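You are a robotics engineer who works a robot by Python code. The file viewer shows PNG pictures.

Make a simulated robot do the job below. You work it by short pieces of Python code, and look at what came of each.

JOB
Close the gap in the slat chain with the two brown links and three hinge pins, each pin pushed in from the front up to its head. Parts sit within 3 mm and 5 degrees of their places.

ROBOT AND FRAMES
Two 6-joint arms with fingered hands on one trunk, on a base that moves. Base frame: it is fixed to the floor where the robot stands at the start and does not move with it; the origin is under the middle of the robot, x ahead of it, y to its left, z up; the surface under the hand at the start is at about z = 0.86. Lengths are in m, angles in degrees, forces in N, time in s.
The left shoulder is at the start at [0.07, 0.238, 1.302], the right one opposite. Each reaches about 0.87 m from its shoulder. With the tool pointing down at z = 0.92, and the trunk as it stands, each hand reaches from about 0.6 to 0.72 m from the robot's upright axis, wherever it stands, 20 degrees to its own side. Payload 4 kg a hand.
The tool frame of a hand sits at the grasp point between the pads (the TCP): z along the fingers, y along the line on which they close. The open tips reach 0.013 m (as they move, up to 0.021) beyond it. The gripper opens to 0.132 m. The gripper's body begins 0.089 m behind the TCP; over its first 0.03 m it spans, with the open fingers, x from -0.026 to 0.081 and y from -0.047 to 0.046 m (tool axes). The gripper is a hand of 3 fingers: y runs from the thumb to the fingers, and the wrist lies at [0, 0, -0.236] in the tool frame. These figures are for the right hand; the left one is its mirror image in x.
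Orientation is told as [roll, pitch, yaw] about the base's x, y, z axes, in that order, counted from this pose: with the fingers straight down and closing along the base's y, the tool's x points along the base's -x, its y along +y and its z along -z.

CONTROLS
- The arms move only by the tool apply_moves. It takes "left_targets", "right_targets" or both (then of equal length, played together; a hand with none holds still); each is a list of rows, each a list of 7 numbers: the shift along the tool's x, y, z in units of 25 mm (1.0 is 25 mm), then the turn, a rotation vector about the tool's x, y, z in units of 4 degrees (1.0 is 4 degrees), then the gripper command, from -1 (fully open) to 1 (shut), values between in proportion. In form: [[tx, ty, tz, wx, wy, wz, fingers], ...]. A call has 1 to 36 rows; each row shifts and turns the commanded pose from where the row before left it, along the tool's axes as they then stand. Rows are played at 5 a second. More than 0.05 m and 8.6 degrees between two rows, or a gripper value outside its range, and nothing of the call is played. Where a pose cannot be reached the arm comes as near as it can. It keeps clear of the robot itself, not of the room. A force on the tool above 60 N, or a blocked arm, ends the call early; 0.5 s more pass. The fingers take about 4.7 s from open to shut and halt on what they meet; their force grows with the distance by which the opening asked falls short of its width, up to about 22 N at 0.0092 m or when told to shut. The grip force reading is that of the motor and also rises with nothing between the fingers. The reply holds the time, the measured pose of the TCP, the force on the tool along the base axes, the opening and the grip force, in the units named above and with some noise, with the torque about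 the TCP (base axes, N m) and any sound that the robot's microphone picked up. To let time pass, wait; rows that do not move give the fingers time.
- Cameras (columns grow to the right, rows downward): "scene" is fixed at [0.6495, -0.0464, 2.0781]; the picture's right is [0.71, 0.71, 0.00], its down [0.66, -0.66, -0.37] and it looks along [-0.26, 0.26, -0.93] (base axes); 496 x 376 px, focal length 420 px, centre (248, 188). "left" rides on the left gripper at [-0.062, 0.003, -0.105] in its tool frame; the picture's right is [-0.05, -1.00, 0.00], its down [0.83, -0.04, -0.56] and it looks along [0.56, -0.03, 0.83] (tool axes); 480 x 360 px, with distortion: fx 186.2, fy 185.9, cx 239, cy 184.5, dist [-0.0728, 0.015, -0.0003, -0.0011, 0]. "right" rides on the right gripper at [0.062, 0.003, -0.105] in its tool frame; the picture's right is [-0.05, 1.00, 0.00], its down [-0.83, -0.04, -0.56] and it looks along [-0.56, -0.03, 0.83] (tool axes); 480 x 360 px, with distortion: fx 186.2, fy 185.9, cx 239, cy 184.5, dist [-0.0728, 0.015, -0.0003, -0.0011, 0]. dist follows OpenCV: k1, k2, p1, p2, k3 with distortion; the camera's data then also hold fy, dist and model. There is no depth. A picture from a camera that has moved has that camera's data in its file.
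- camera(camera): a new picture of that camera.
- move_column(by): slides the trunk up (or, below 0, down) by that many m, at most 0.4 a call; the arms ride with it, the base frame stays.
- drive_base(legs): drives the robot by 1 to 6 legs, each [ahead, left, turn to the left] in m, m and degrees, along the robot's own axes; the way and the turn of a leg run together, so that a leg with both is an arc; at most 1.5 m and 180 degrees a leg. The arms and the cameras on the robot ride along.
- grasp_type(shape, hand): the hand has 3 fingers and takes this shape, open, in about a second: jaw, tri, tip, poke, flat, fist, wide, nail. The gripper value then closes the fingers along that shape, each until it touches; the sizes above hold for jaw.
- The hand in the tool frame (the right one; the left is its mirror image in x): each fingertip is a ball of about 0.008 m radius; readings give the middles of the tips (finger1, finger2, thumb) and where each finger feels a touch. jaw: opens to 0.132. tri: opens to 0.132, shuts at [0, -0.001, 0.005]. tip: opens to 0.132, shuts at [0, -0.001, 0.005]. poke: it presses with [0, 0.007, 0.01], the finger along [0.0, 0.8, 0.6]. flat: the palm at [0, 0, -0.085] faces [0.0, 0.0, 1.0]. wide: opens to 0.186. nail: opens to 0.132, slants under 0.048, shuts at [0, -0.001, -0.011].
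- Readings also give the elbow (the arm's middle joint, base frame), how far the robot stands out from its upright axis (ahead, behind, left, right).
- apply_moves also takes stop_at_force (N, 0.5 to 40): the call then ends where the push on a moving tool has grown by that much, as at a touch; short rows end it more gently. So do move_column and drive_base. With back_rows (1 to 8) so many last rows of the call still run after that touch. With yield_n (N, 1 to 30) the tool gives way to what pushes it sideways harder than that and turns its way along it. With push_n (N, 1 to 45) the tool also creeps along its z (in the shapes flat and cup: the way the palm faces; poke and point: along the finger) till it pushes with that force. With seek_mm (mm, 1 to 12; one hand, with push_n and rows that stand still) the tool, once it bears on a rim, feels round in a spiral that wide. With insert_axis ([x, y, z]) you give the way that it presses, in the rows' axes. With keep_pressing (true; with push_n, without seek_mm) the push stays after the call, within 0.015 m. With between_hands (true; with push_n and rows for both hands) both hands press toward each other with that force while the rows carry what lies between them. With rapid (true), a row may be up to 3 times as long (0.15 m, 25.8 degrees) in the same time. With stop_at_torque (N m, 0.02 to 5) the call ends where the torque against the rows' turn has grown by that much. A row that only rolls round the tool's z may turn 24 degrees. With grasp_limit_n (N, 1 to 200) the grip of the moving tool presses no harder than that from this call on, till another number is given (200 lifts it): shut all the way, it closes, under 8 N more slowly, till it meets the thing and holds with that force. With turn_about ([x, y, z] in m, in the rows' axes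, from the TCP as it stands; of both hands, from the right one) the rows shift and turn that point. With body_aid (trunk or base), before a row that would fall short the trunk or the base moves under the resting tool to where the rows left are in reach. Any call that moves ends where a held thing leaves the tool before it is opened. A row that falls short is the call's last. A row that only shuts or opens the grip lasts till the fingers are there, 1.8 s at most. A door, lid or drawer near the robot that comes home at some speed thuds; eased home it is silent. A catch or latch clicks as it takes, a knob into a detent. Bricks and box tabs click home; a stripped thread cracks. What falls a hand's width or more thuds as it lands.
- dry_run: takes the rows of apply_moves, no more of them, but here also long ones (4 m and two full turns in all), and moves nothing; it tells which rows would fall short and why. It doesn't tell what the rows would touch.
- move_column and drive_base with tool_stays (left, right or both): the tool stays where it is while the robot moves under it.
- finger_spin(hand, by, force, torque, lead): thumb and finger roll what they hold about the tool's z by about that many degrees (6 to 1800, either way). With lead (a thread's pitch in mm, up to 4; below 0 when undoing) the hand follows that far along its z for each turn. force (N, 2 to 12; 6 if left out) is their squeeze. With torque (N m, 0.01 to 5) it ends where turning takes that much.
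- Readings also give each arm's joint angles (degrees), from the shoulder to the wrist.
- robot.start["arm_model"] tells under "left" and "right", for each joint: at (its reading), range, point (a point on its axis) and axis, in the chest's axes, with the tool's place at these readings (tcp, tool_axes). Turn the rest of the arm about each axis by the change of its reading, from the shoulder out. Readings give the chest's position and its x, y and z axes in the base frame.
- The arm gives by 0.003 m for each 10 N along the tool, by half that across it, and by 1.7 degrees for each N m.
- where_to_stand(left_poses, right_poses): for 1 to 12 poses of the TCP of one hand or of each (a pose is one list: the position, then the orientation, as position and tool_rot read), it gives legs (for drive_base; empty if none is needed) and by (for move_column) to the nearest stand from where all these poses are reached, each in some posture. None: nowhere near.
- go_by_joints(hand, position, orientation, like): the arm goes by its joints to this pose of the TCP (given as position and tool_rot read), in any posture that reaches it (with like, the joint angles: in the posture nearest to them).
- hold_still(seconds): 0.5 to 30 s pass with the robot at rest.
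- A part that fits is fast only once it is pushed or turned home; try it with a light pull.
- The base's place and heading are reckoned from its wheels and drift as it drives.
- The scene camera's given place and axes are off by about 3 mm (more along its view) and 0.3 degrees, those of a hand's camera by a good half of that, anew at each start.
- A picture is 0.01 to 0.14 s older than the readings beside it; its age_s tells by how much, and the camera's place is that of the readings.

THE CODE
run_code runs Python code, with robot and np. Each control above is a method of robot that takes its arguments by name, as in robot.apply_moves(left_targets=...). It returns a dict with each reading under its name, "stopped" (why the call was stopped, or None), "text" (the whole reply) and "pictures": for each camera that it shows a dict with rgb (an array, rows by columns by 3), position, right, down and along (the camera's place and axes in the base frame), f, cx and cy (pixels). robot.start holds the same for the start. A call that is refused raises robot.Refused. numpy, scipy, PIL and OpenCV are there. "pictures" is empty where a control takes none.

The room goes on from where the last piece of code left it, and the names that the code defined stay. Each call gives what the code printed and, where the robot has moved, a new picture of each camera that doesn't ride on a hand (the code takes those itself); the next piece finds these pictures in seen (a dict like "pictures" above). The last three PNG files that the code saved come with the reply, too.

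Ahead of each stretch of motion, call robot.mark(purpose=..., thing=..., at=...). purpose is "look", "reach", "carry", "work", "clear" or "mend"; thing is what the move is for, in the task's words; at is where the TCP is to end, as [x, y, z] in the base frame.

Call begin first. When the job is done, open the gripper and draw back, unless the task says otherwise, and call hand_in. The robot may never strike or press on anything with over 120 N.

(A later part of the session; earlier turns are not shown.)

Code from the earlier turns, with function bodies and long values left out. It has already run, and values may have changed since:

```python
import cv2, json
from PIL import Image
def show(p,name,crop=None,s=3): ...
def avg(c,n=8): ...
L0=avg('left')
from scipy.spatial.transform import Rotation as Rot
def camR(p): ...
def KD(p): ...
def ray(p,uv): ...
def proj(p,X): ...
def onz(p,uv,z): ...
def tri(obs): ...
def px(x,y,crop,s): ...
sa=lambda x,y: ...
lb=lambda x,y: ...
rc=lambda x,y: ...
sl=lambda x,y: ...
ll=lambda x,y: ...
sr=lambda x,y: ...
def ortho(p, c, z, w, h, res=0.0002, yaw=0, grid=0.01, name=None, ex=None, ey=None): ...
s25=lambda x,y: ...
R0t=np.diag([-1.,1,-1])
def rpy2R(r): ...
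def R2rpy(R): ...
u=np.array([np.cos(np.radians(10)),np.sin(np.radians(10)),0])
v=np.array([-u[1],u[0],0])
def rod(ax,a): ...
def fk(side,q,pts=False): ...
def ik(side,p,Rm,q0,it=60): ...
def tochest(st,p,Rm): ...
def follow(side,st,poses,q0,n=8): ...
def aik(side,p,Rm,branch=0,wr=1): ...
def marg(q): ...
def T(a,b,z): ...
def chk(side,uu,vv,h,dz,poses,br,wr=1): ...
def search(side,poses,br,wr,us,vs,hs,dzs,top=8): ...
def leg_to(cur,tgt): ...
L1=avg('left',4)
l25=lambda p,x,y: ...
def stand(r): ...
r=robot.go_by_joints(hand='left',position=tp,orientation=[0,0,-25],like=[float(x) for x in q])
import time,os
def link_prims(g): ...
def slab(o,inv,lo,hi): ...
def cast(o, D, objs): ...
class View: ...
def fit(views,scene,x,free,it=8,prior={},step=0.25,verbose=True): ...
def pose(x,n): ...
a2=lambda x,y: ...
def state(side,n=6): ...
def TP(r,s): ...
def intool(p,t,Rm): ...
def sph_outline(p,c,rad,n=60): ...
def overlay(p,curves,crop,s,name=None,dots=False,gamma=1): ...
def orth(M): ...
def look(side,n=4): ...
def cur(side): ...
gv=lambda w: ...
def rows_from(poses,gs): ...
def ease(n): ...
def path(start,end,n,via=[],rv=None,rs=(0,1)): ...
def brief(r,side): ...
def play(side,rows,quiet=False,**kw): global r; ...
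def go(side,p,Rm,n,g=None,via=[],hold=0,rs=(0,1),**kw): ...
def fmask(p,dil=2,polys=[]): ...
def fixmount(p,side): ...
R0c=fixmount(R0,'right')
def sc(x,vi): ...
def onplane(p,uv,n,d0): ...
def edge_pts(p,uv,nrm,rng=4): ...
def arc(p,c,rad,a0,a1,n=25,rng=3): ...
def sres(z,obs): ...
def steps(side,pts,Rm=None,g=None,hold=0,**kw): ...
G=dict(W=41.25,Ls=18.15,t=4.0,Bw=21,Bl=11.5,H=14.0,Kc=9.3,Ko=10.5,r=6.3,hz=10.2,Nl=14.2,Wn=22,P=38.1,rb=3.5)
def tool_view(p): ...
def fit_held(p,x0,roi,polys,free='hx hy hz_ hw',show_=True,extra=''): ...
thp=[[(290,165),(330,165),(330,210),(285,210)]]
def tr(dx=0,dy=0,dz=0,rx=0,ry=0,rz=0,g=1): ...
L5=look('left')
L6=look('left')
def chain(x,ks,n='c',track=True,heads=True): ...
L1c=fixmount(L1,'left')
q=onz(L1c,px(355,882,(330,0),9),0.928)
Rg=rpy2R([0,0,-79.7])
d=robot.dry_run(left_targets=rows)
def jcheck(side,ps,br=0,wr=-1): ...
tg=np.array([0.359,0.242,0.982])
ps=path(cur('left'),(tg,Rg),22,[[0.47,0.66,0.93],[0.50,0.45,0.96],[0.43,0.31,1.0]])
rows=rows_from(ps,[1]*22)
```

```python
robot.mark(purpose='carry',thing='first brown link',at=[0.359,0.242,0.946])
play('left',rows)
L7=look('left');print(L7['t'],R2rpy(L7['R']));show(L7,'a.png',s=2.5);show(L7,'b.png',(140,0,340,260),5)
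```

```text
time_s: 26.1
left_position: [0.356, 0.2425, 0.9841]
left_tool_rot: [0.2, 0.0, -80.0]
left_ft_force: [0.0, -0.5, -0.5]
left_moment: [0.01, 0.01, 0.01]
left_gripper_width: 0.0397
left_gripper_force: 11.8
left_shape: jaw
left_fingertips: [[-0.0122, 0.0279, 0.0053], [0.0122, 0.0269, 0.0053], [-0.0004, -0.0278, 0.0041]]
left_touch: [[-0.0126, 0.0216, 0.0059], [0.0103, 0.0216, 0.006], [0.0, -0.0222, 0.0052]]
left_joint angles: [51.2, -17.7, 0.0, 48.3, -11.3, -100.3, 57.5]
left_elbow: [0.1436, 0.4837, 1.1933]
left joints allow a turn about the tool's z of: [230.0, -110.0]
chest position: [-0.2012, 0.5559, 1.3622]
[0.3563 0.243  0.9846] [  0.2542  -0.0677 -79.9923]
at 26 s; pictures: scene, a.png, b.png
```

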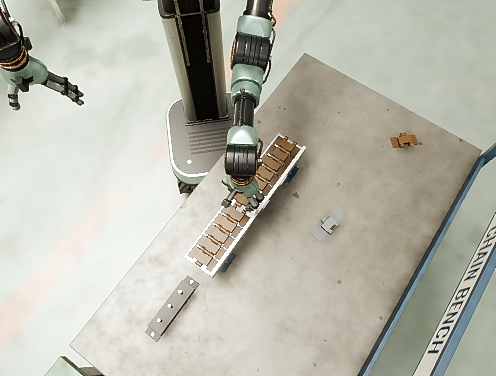

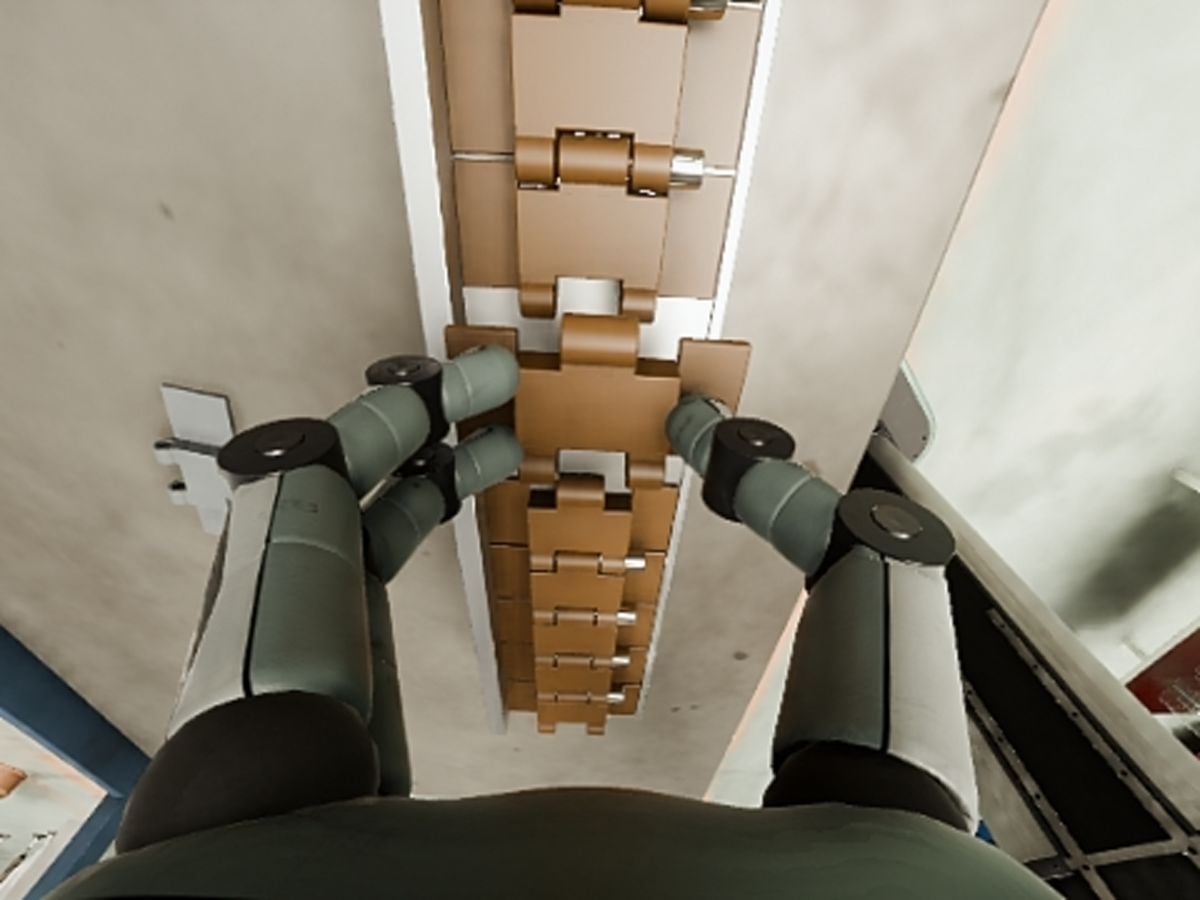

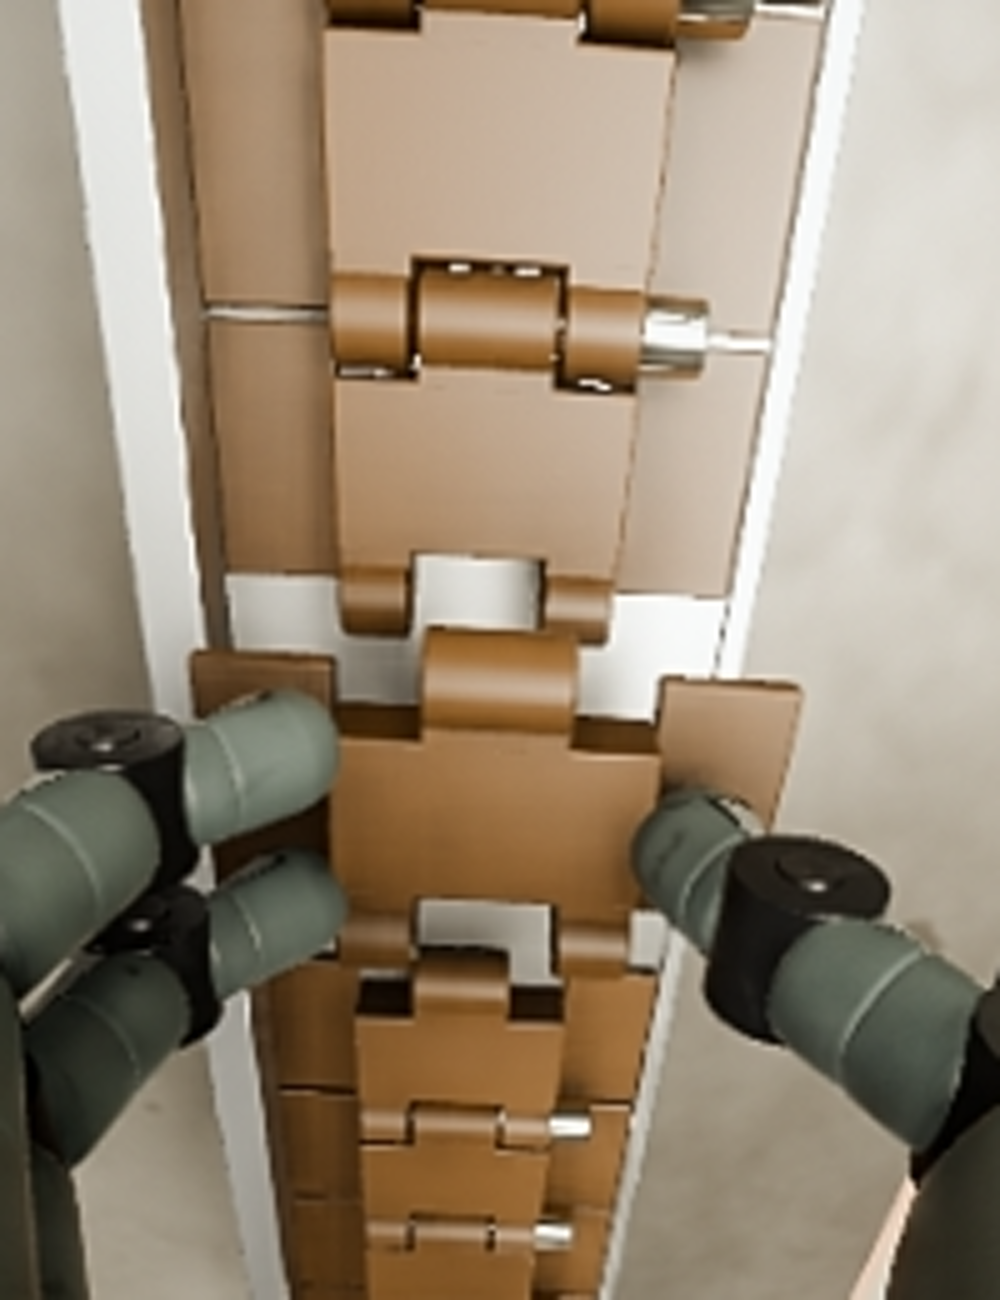

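```python
b5=lambda x,y:px(x,y,(140,0),5)
FP=[[b5(*a) for a in [(0,700),(180,705),(280,680),(345,730),(335,800),(350,900),(330,950),(220,1010),(180,1060),(70,1180),(70,1400),(0,1400)]],
    [b5(*a) for a in [(628,850),(660,790),(740,785),(790,830),(900,850),(1000,980),(1000,1200),(900,1160),(700,1010),(700,950),(640,890)]]]
def pmask(polys,dil=2):
    m=np.zeros((360,480),np.uint8)
    for pl in polys: cv2.fillPoly(m,[np.round(np.array(pl)).astype(np.int32)],1)
    return cv2.dilate(m,np.ones((2*dil+1,2*dil+1),np.uint8))==0
def held(p,x):
    a,Rm=pose(x,'k');return p['t']+p['R']@R0t@a,p['R']@R0t@Rm
a=onz(L7,b5(413,553),0.942);b=onz(L7,b5(543,558),0.942);print(a,b,np.linalg.norm(a-b),(a+b)/2+v*(0.05715-0.0115))
c0=((a+b)/2+v*(0.05715-0.0115))*1000
V7=View(L7,(150,2,315,256),pmask(FP),ss=5,hp=3)
def sc7(x,vi): return chain(x,[-3.5,-2.5,-1.5,1.5,2.5,3.5])+[held(L7,x)+(link_prims(x),)]
x=dict(G,cx=c0[0],cy=c0[1],cz=928,cw=10.2,cr=0,cp=0,kx=1.6,ky=-.24,kz=-18.87,kw=89.6,kr=0,kp=0,hl=8.5,hr=4.8,w0=42,w1=52,wh=15,f0=42.5,f1=46.5,fh=2)
t0=time.time()
x=fit([V7],sc7,x,'cx cy cz cw'.split(),it=10,step=.5)
x=fit([V7],sc7,x,'cx cy cz cw cr kx ky kz kw'.split(),it=8);print(time.time()-t0)
x7=x
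def side_by(V,ob,s=4):
    im=V.pic(ob,s);h=im.shape[0]//2;return np.hstack([im[:h],im[h:]])
Image.fromarray(side_by(V7,sc7(x,0),5)).save('a.png')
```

```text
[0.3744 0.2172 0.942 ] [0.3549 0.2135 0.942 ] 0.019839029238733336 [0.3567 0.2603 0.942 ]
it 9 rms 10.14 last 0.05 cx=357.07(0.01) cy=260.22(0.01) cz=929.25(0.01) cw=9.96(0.01)
it 2 rms 10.07 last 0.01 cx=357.06(0.01) cy=260.23(0.01) cz=929.30(0.01) cw=9.97(0.01) cr=-0.05(0.01) kx=1.57(0.02) ky=-0.21(0.01) kz=-18.90(0.03) kw=89.53(0.02)
13.111993789672852
at 26 s; pictures: a.png
```

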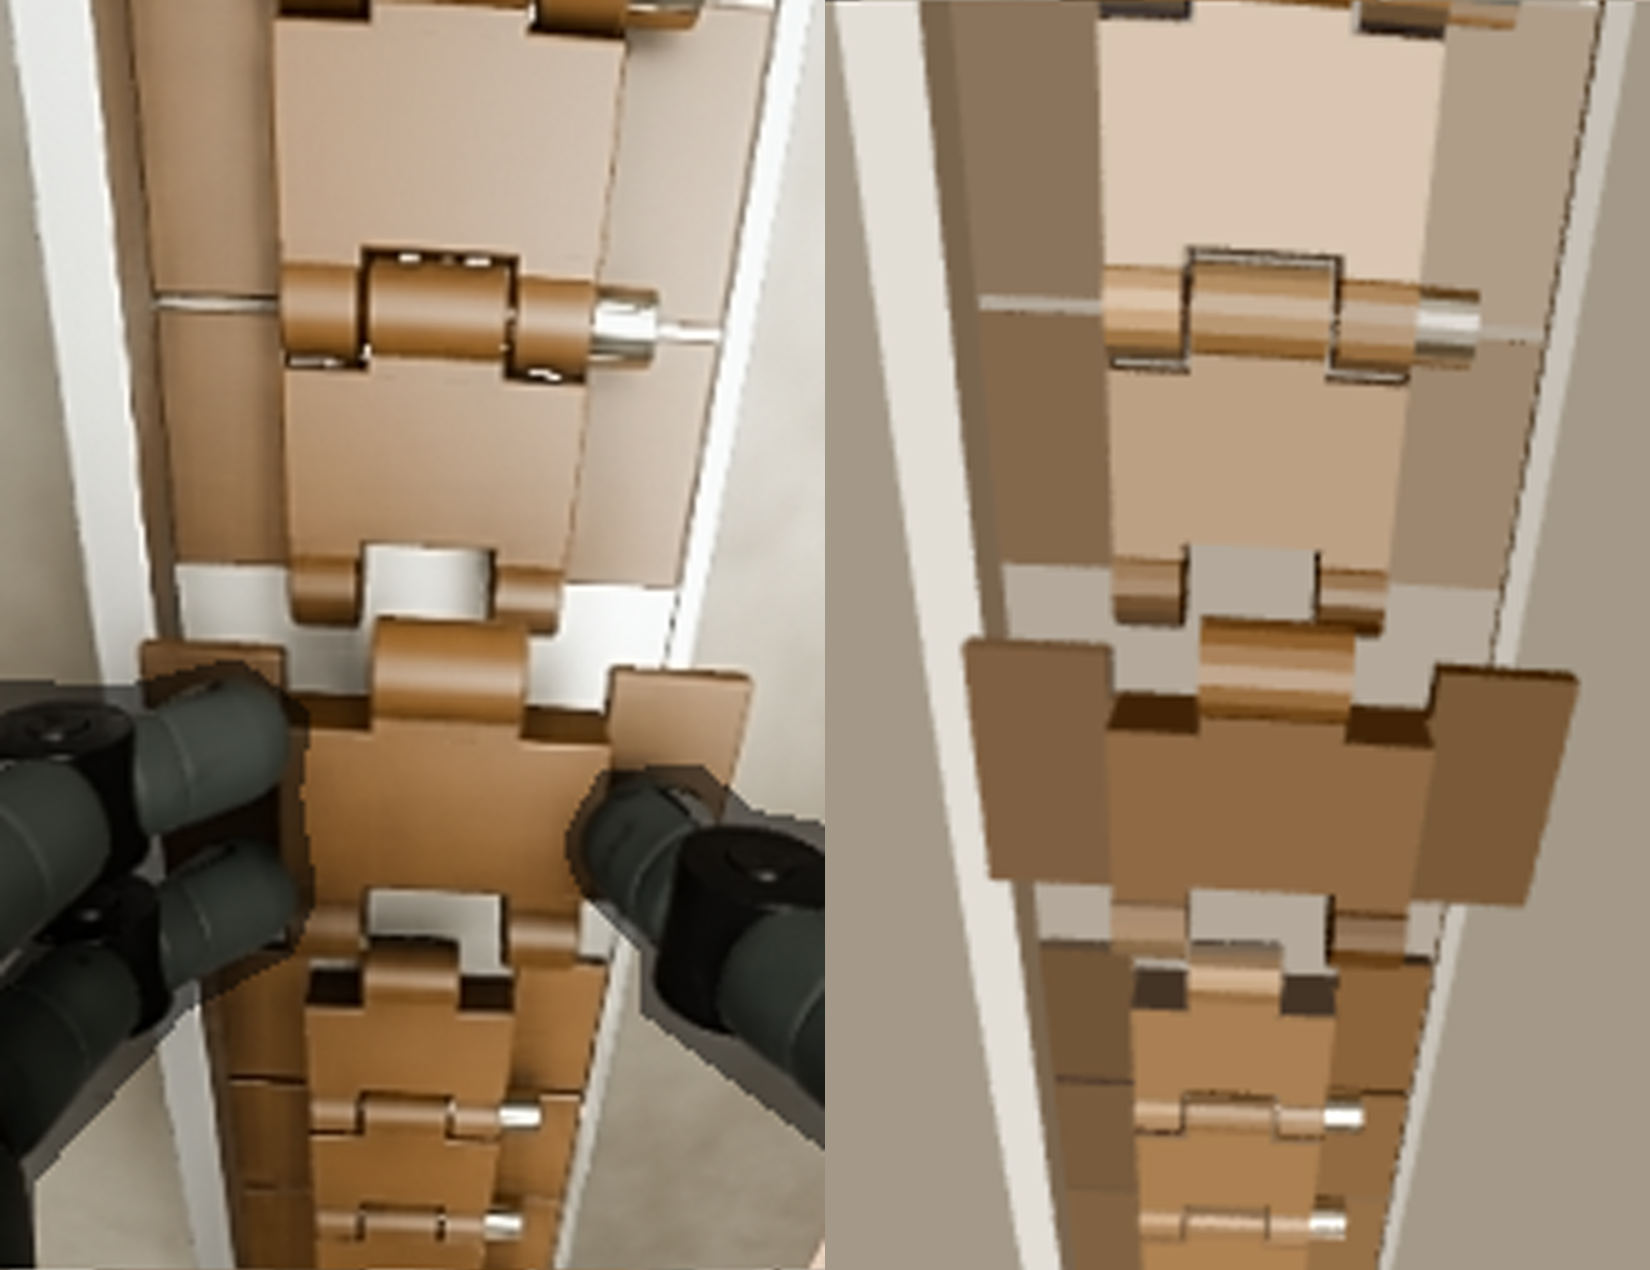

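```python
L0c=fixmount(L0,'left')
VR=View(R0c,(436,52,479,124),None,ss=8,hp=3)
VL=View(L0c,(222,104,470,180),pmask([[(325,155),(385,155),(385,200),(325,200)]]),ss=5,hp=3)
def scm(x,vi):
    if vi==0: return sc7(x,0)
    if vi==1: return chain(x,[-5.5,-4.5],'d')
    return chain(x,[-4.5,-3.5,-2.5,-1.5,1.5,2.5,3.5,4.5,5.5],'e')
d0=T(0.390,-0.0425+0.2277,0.928)*1000
x=dict(x7,dx=d0[0],dy=d0[1],dz=928,dw=10,ex=353,ey=249.5,ez=928,ew=10)
x=fit([VR],lambda x,vi:scm(x,1),x,'dx dy dz dw'.split(),it=12,step=.5)
x=fit([VL],lambda x,vi:scm(x,2),dict(x,ex=356,ey=251),'ex ey ez ew'.split(),it=12,step=.7)
x=fit([V7,VR,VL],scm,x,'cx cy cz cw cr kx ky kz dx dy dz ex ey ez W Ls t Bw Bl H Kc Ko r hz Nl hl hr w0 w1 wh f0 f1 fh'.split(),it=8,prior=dict(fh=1,f0=1,wh=1))
xm=x
Image.fromarray(side_by(VR,scm(x,1),12)).save('a.png');Image.fromarray(VL.pic(scm(x,2),6)).save('b.png')
def rel(p,x,k):
    pc,Rc=pose(x,'c');ph,Rh=held(p,x);return Rc.T@(ph-pc)*1000-[0,k*38.1,0],Rot.from_matrix(Rc.T@Rh).as_euler('xyz',degrees=True)
print(rel(L7,x7,-.5),rel(L7,x,-.5))
```

```text
it 11 rms 19.40 last 0.18 dx=350.91(0.05) dy=248.86(0.14) dz=929.58(0.12) dw=10.18(0.02)
it 11 rms 13.84 last 0.01 ex=354.89(0.01) ey=250.88(0.02) ez=928.85(0.02) ew=9.69(0.01)
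it 7 rms 11.21 last 0.11 cx=356.96(0.01) cy=260.16(0.01) cz=929.31(0.02) cw=9.97(0.00) cr=-0.03(0.01) kx=1.47(0.02) ky=-0.24(0.01) kz=-18.87(0.04) dx=350.83(0.03) dy=249.87(0.10) dz=928.76(0.08) ex=355.10(0.01) ey=250.86(0.01) ez=929.08(0.02) W=41.29(0.03) Ls=18.23(0.01) t=3.81(0.03) Bw=21.12(0.01) Bl=11.62(0.01) H=13.56(0.02) Kc=9.30(0.02) Ko=10.42(0.01) r=6.36(0.01) hz=9.98(0.02) Nl=14.83(0.12) hl=8.81(0.05) hr=4.79(0.02) w0=42.07(0.01) w1=51.81(0.01) wh=15.94(0.03) f0=42.27(0.01) f1=46.21(0.03) fh=2.88(0.03)
(array([-3.8508,  0.5793, 36.4   ]), array([-0.0176, -0.2544, -0.4327])) (array([-3.7733,  0.7484, 36.4259]), array([-0.0395, -0.2546, -0.4311]))
at 26 s; pictures: a.png, b.png
```

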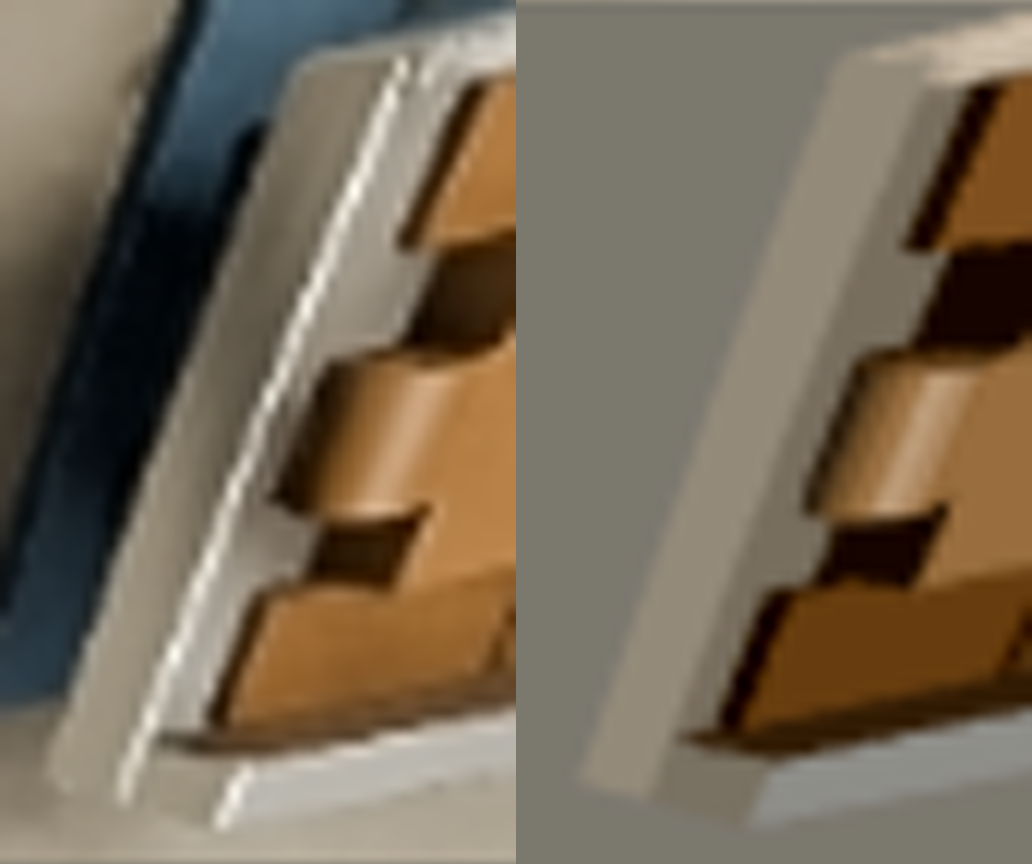

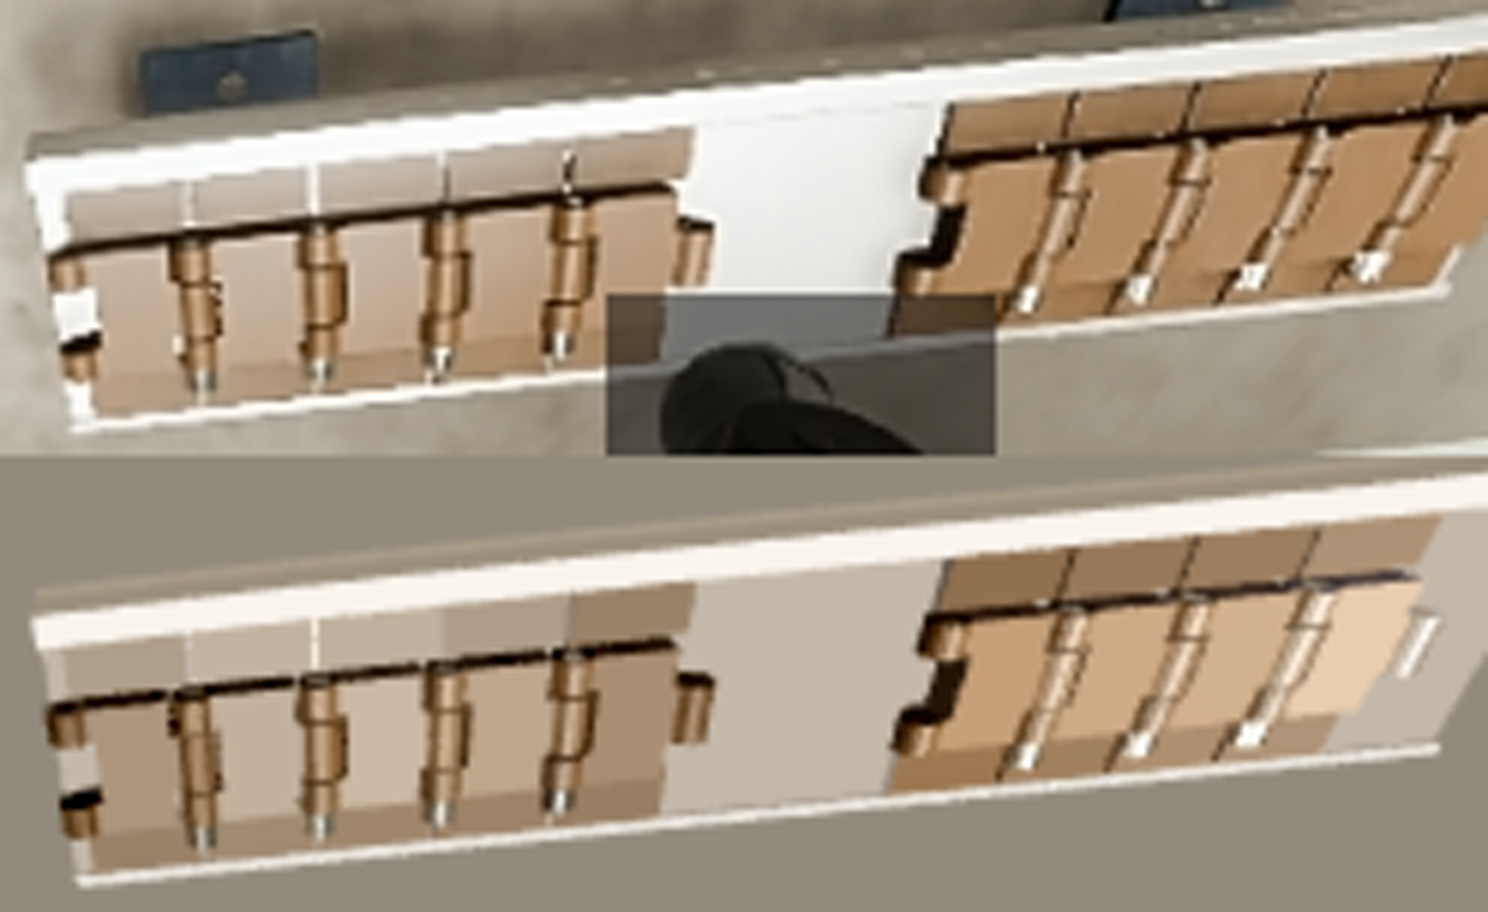

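```python
G.update(W=41.28,Ls=18.23,t=3.9,Bw=21.1,Bl=11.62,H=13.6,Kc=9.3,Ko=10.42,r=6.35,hz=10,Nl=14.5,hl=8.9,hr=4.85,w0=42.1,w1=51.9,wh=16,f0=42.25,f1=46.2,fh=3)
def tool_for(p,x,k,off):
    pc,Rc=pose(x,'c');ph,Rh=held(p,x);dR=Rc@Rh.T
    return pc+Rc@(np.array(off)+[0,k*38.1,0])/1000+dR@(p['t']-ph),dR@p['R']
def refit(p,x,k,ks,free='cx cy cz cw cr kx ky kz kw',roi=(140,2,325,256)):
    V=View(p,roi,pmask(FP),ss=5,hp=3)
    s=lambda x,vi:chain(x,ks)+[held(p,x)+(link_prims(x),)]
    x=fit([V],s,dict(x,**G),'cx cy cz cw'.split(),it=10,step=.5,verbose=False);x=fit([V],s,x,free.split(),it=8)
    Image.fromarray(side_by(V,s(x,0),4)).save('a.png');print('rel',rel(p,x,k));return x
tg,Rg=tool_for(L7,xm,-.5,[-0.2,0.2,19]);print(tg,R2rpy(Rg))
go('left',tg,Rg,5)
L8=look('left');print(L8['t'],R2rpy(L8['R']));KS=[-3.5,-2.5,-1.5,1.5,2.5,3.5];x8=refit(L8,xm,-.5,KS)
```

```text
[0.36   0.2431 0.9672] [ -0.0002  -0.0262 -79.5609]
time_s: 27.6
left_position: [0.3594, 0.2417, 0.9664]
left_tool_rot: [-0.4, -0.2, -79.4]
left_ft_force: [0.1, -0.2, -0.7]
left_moment: [0.02, -0.01, 0.0]
left_gripper_width: 0.0397
left_gripper_force: 12.1
left_shape: jaw
left_fingertips: [[-0.0122, 0.0279, 0.0053], [0.0122, 0.0269, 0.0053], [-0.0004, -0.0278, 0.0041]]
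left_touch: [[-0.0125, 0.0217, 0.006], [0.0099, 0.0222, 0.0062], [-0.0006, -0.0221, 0.0053]]
left_joint angles: [51.7, -16.9, 0.0, 44.1, -10.0, -96.8, 58.3]
left_elbow: [0.1524, 0.4855, 1.1964]
left joints allow a turn about the tool's z of: [230.0, -110.0]
chest position: [-0.2012, 0.5559, 1.3622]
[0.3589 0.2421 0.9662] [ -0.2705  -0.2283 -79.448 ]
it 7 rms 10.05 last 0.02 cx=356.37(0.01) cy=259.61(0.00) cz=928.99(0.01) cw=9.97(0.00) cr=-0.02(0.01) kx=1.22(0.02) ky=-0.27(0.01) kz=-19.44(0.03) kw=89.57(0.02)
rel (array([-0.8471,  0.0631, 17.7373]), array([-0.2082,  0.2688,  0.1478]))
at 28 s; pictures: scene, a.png
```

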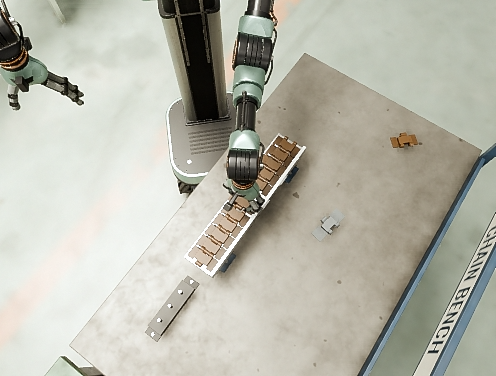

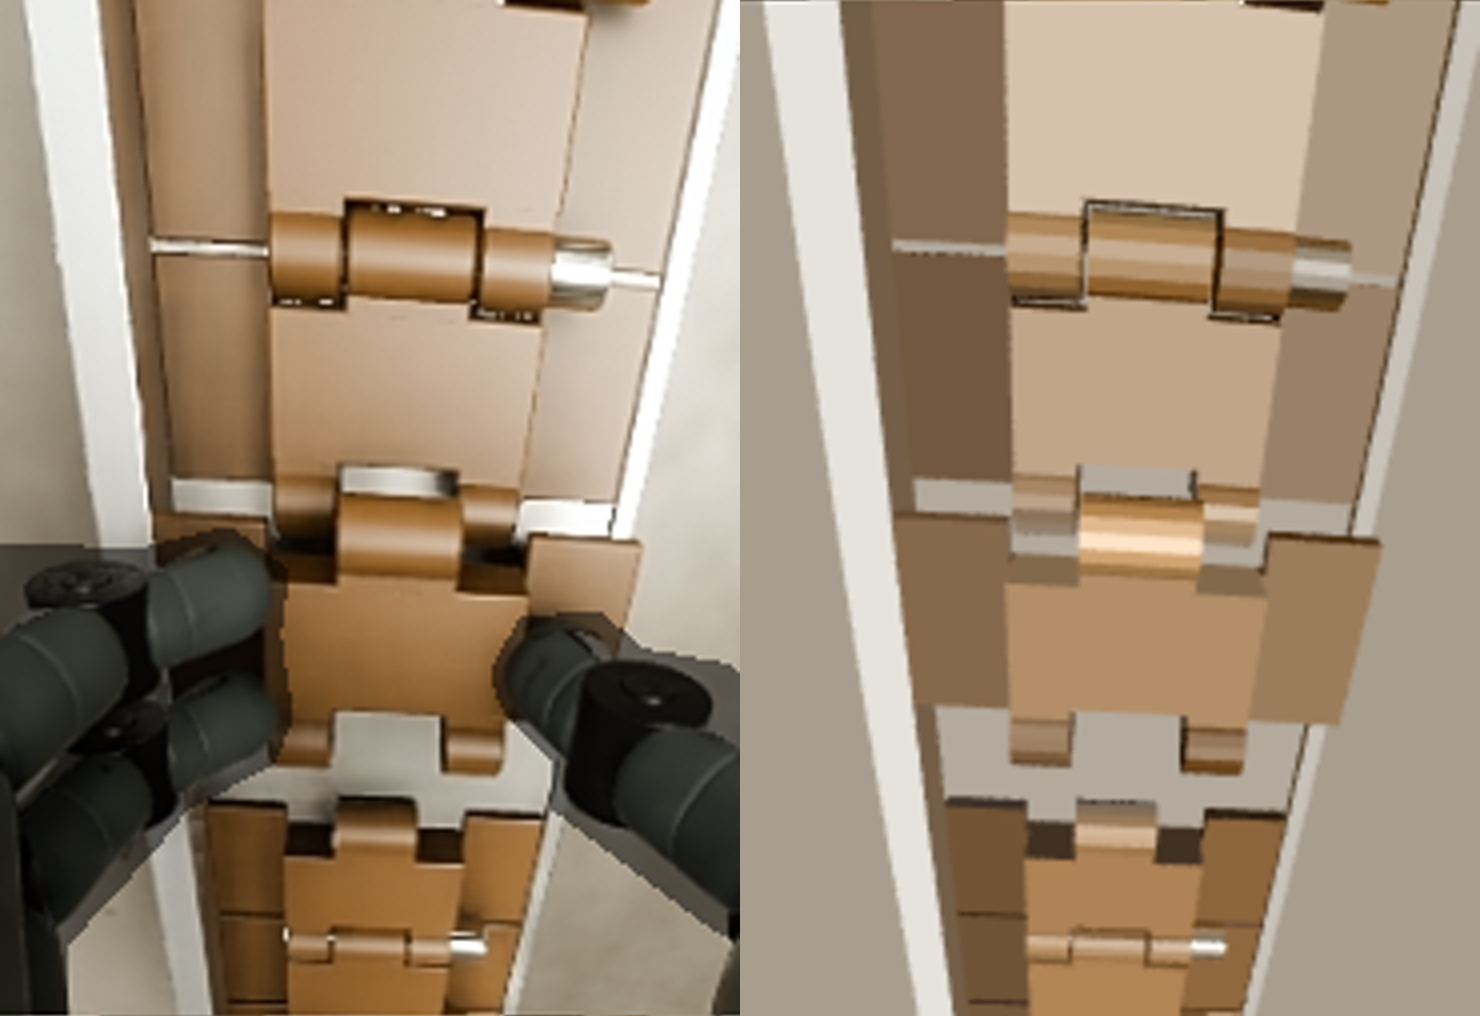

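```python
x8.update(kx=1.47,ky=-.24,kz=-18.87,kw=89.55)
pts=[tool_for(L8,x8,-.5,[a,0.2,z])[0] for a,z in [(-.3,17),(-.1,15),(0,13),(0,11),(0,9),(0,7),(0,5)]]
steps('left',pts,stop_at_force=2)
L9=look('left');print(pts[-1],L9['t'],R2rpy(L9['R']));x9=refit(L9,x8,-.5,KS,'cx cy cz cw cr');show(L9,'b.png',(150,90,325,230),7)
```

```text
time_s: 30.0
left_position: [0.3609, 0.2432, 0.9533]
left_tool_rot: [-0.4, -0.2, -79.4]
left_ft_force: [-1.2, -0.5, 0.0]
left_moment: [0.0, 0.02, -0.03]
left_gripper_width: 0.0393
left_gripper_force: 11.4
left_shape: jaw
left_fingertips: [[-0.0122, 0.0279, 0.0053], [0.0122, 0.0269, 0.0053], [-0.0004, -0.0278, 0.0041]]
left_touch: [[-0.0112, 0.0222, 0.005], [0.0102, 0.0224, 0.005], [-0.0001, -0.0221, 0.0049]]
left_joint angles: [51.5, -16.4, 0.0, 42.2, -9.7, -94.6, 58.3]
left_elbow: [0.1506, 0.4885, 1.1936]
left joints allow a turn about the tool's z of: [230.0, -110.0]
chest position: [-0.2013, 0.5557, 1.3622]
[0.3596 0.2425 0.9529] [0.3607 0.2432 0.9536] [ -0.286   -0.2985 -79.5416]
it 1 rms 10.16 last 0.01 cx=356.97(0.01) cy=259.43(0.01) cz=930.15(0.01) cw=9.92(0.01) cr=-0.06(0.01)
rel (array([0.5906, 0.8371, 4.5684]), array([-0.2451,  0.2836,  0.0863]))
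at 30 s; pictures: scene, a.png, b.png
```

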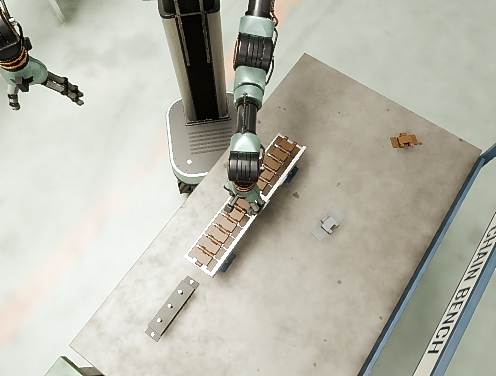

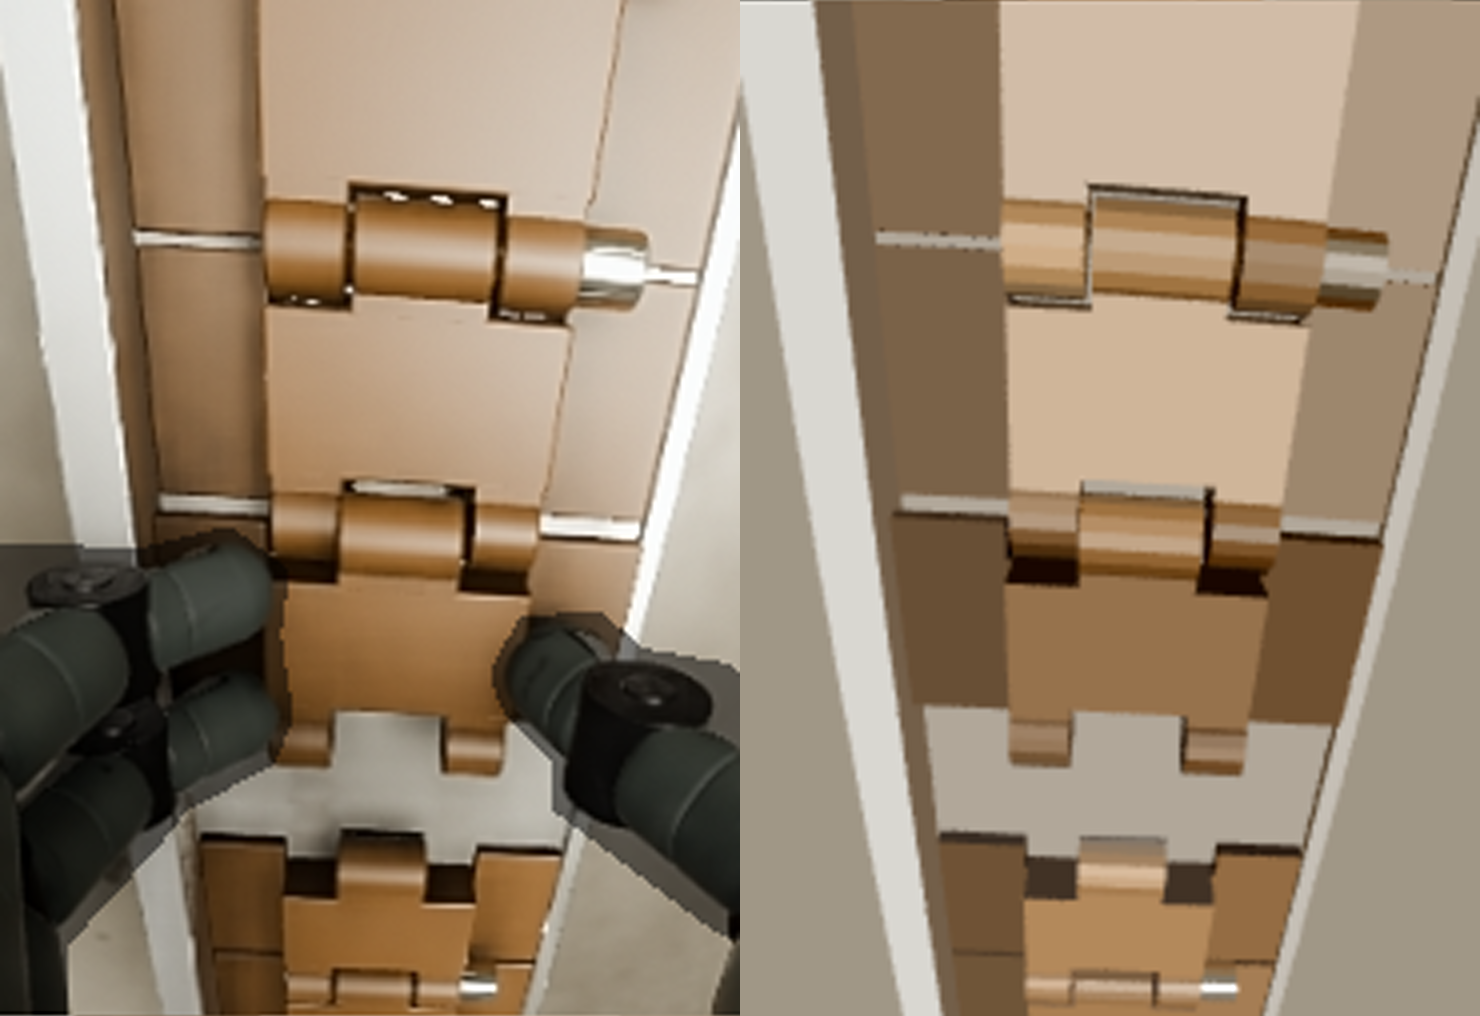

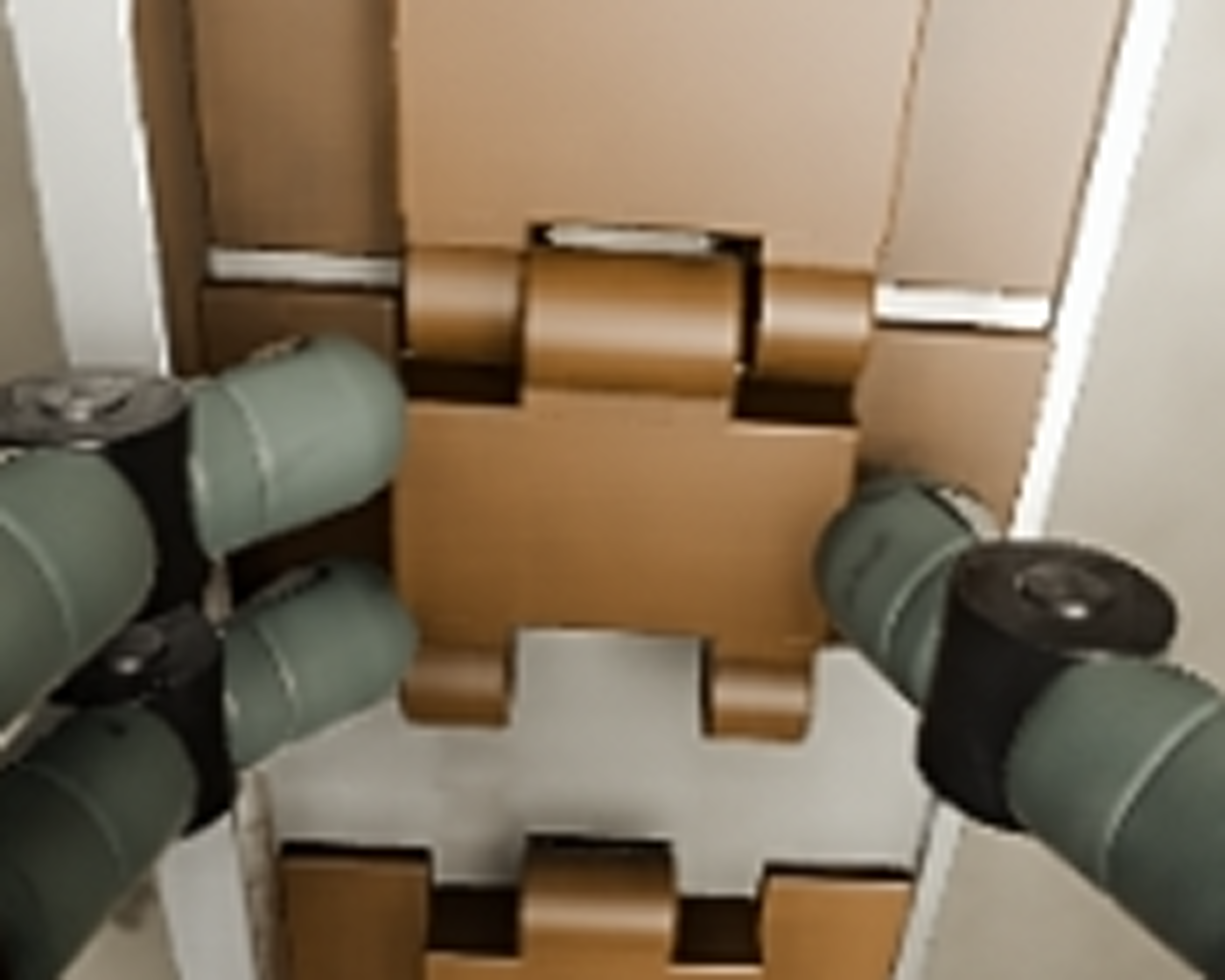

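```python
pts=[tool_for(L9,x9,-.5,[a,b,z])[0] for a,b,z in [(.3,.3,3.2),(.2,.1,2),(.2,.1,1),(.2,.1,0.2),(.2,.1,-.4)]]
steps('left',pts,hold=2)
L10=look('left');print(pts[-1],L10['t'],R2rpy(L10['R']));x10=refit(L10,x9,-.5,KS,'cx cy cz cw cr');show(L10,'b.png',(150,90,325,230),7)
```

```text
time_s: 31.5
left_position: [0.3604, 0.2419, 0.9481]
left_tool_rot: [-0.3, -0.2, -79.4]
left_ft_force: [-3.1, 0.4, 2.6]
left_mean force: [-1.74, 0.55, 1.11]
left_moment: [0.04, -0.09, 0.01]
left_gripper_width: 0.0393
left_gripper_force: 12.0
left_shape: jaw
left_fingertips: [[-0.0122, 0.0279, 0.0053], [0.0122, 0.0269, 0.0053], [-0.0004, -0.0278, 0.0041]]
left_touch: [[-0.0112, 0.022, 0.0068], [0.0112, 0.0237, 0.0077], [0.0002, -0.0221, 0.0048]]
left_joint angles: [51.9, -16.4, 0.0, 40.7, -9.7, -93.4, 58.5]
left_elbow: [0.1529, 0.4852, 1.1969]
left joints allow a turn about the tool's z of: [230.0, -110.0]
chest position: [-0.201, 0.5549, 1.3619]
[0.3604 0.2423 0.9486] [0.3609 0.2442 0.9482] [ -0.1458  -0.2475 -79.4259]
it 7 rms 11.11 last 0.06 cx=357.11(0.01) cy=260.22(0.01) cz=929.37(0.01) cw=10.03(0.01) cr=-0.02(0.01)
rel (array([0.7228, 1.0573, 0.0021]), array([-0.2331,  0.1438,  0.097 ]))
at 32 s; pictures: scene, a.png, b.png
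```

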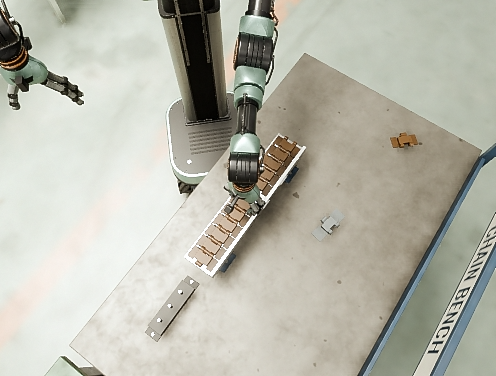

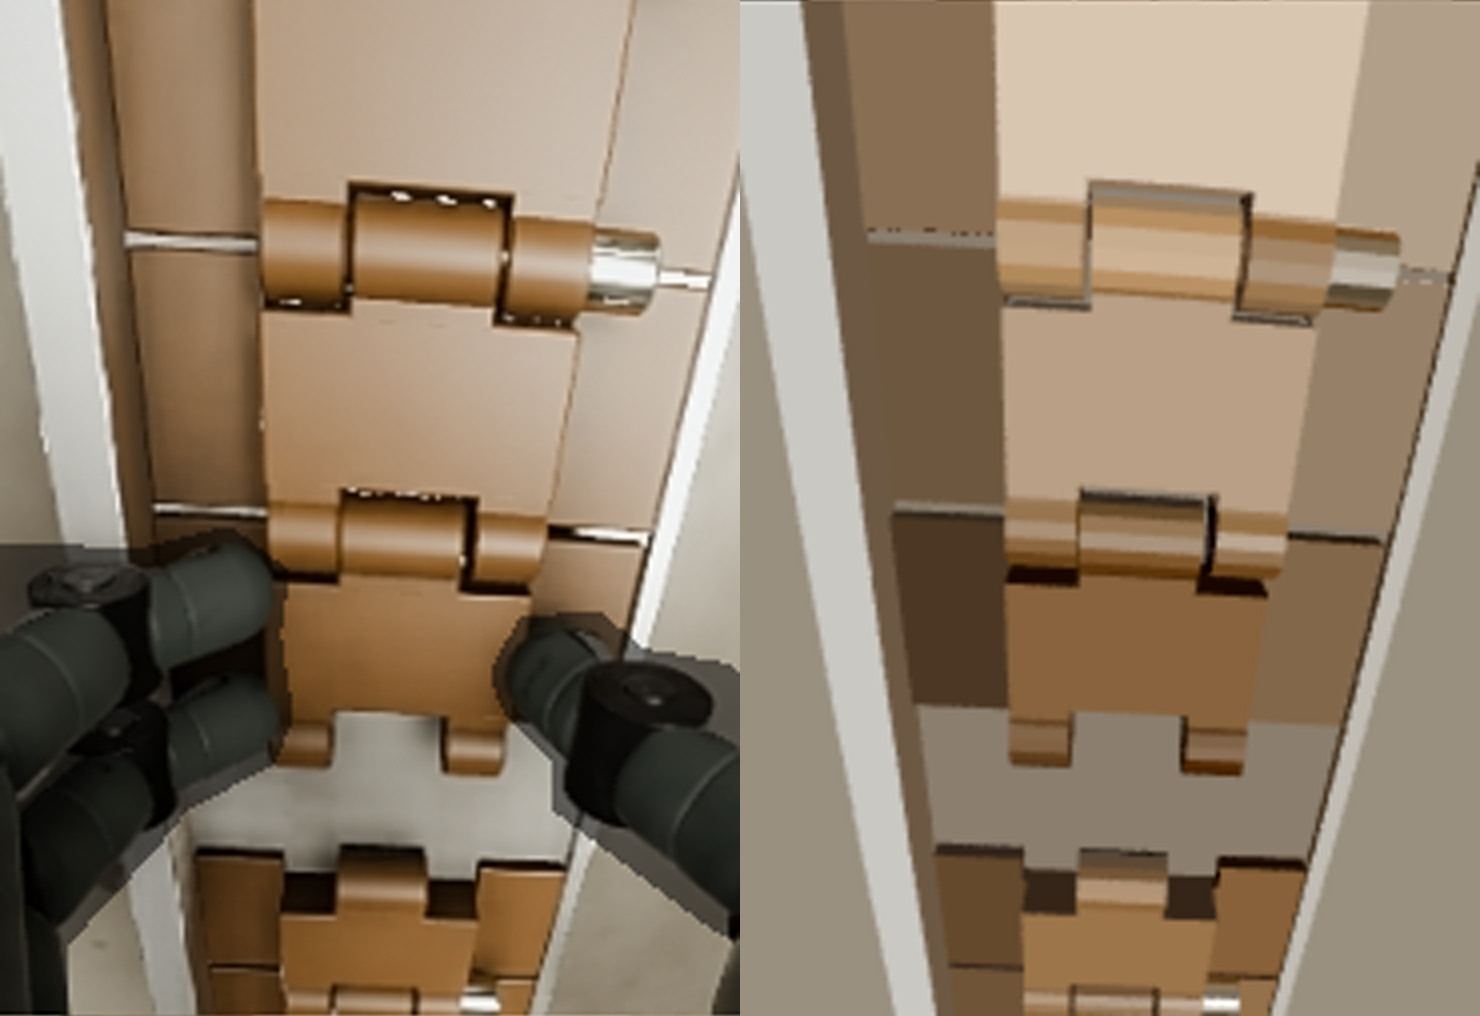

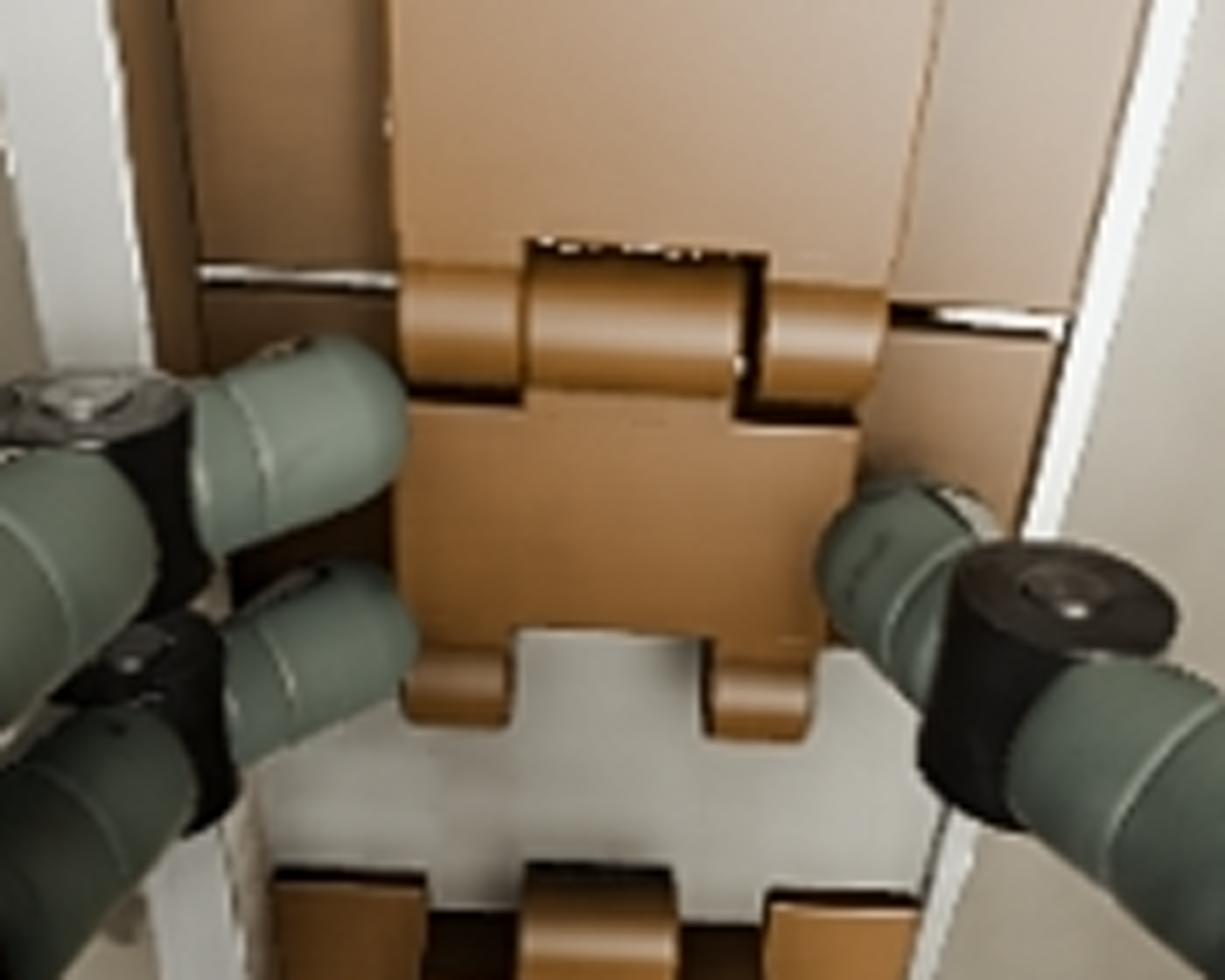

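```python
L10=look('left',6);print(L10['t'])
x10=refit(L10,dict(x10,cy=x10['cy']+0.6),-.5,KS,'cx cy cz cw cr')
ph,Rh=held(L10,x10);c=ph-0.019*v
ortho(L10,c-0.01*v,x10['cz']/1000+0.012,0.10,0.075,res=0.00008,yaw=x10['cw'],grid=0.005,name='b.png');
```

```text
[0.3609 0.2442 0.9482]
it 0 rms 10.48 last 0.02 cx=357.05(0.01) cy=260.68(0.01) cz=929.38(0.01) cw=10.00(0.01) cr=-0.03(0.01)
rel (array([ 0.7073,  0.5979, -0.0099]), array([-0.2143,  0.1437,  0.122 ]))
at 32 s; pictures: a.png, b.png
```

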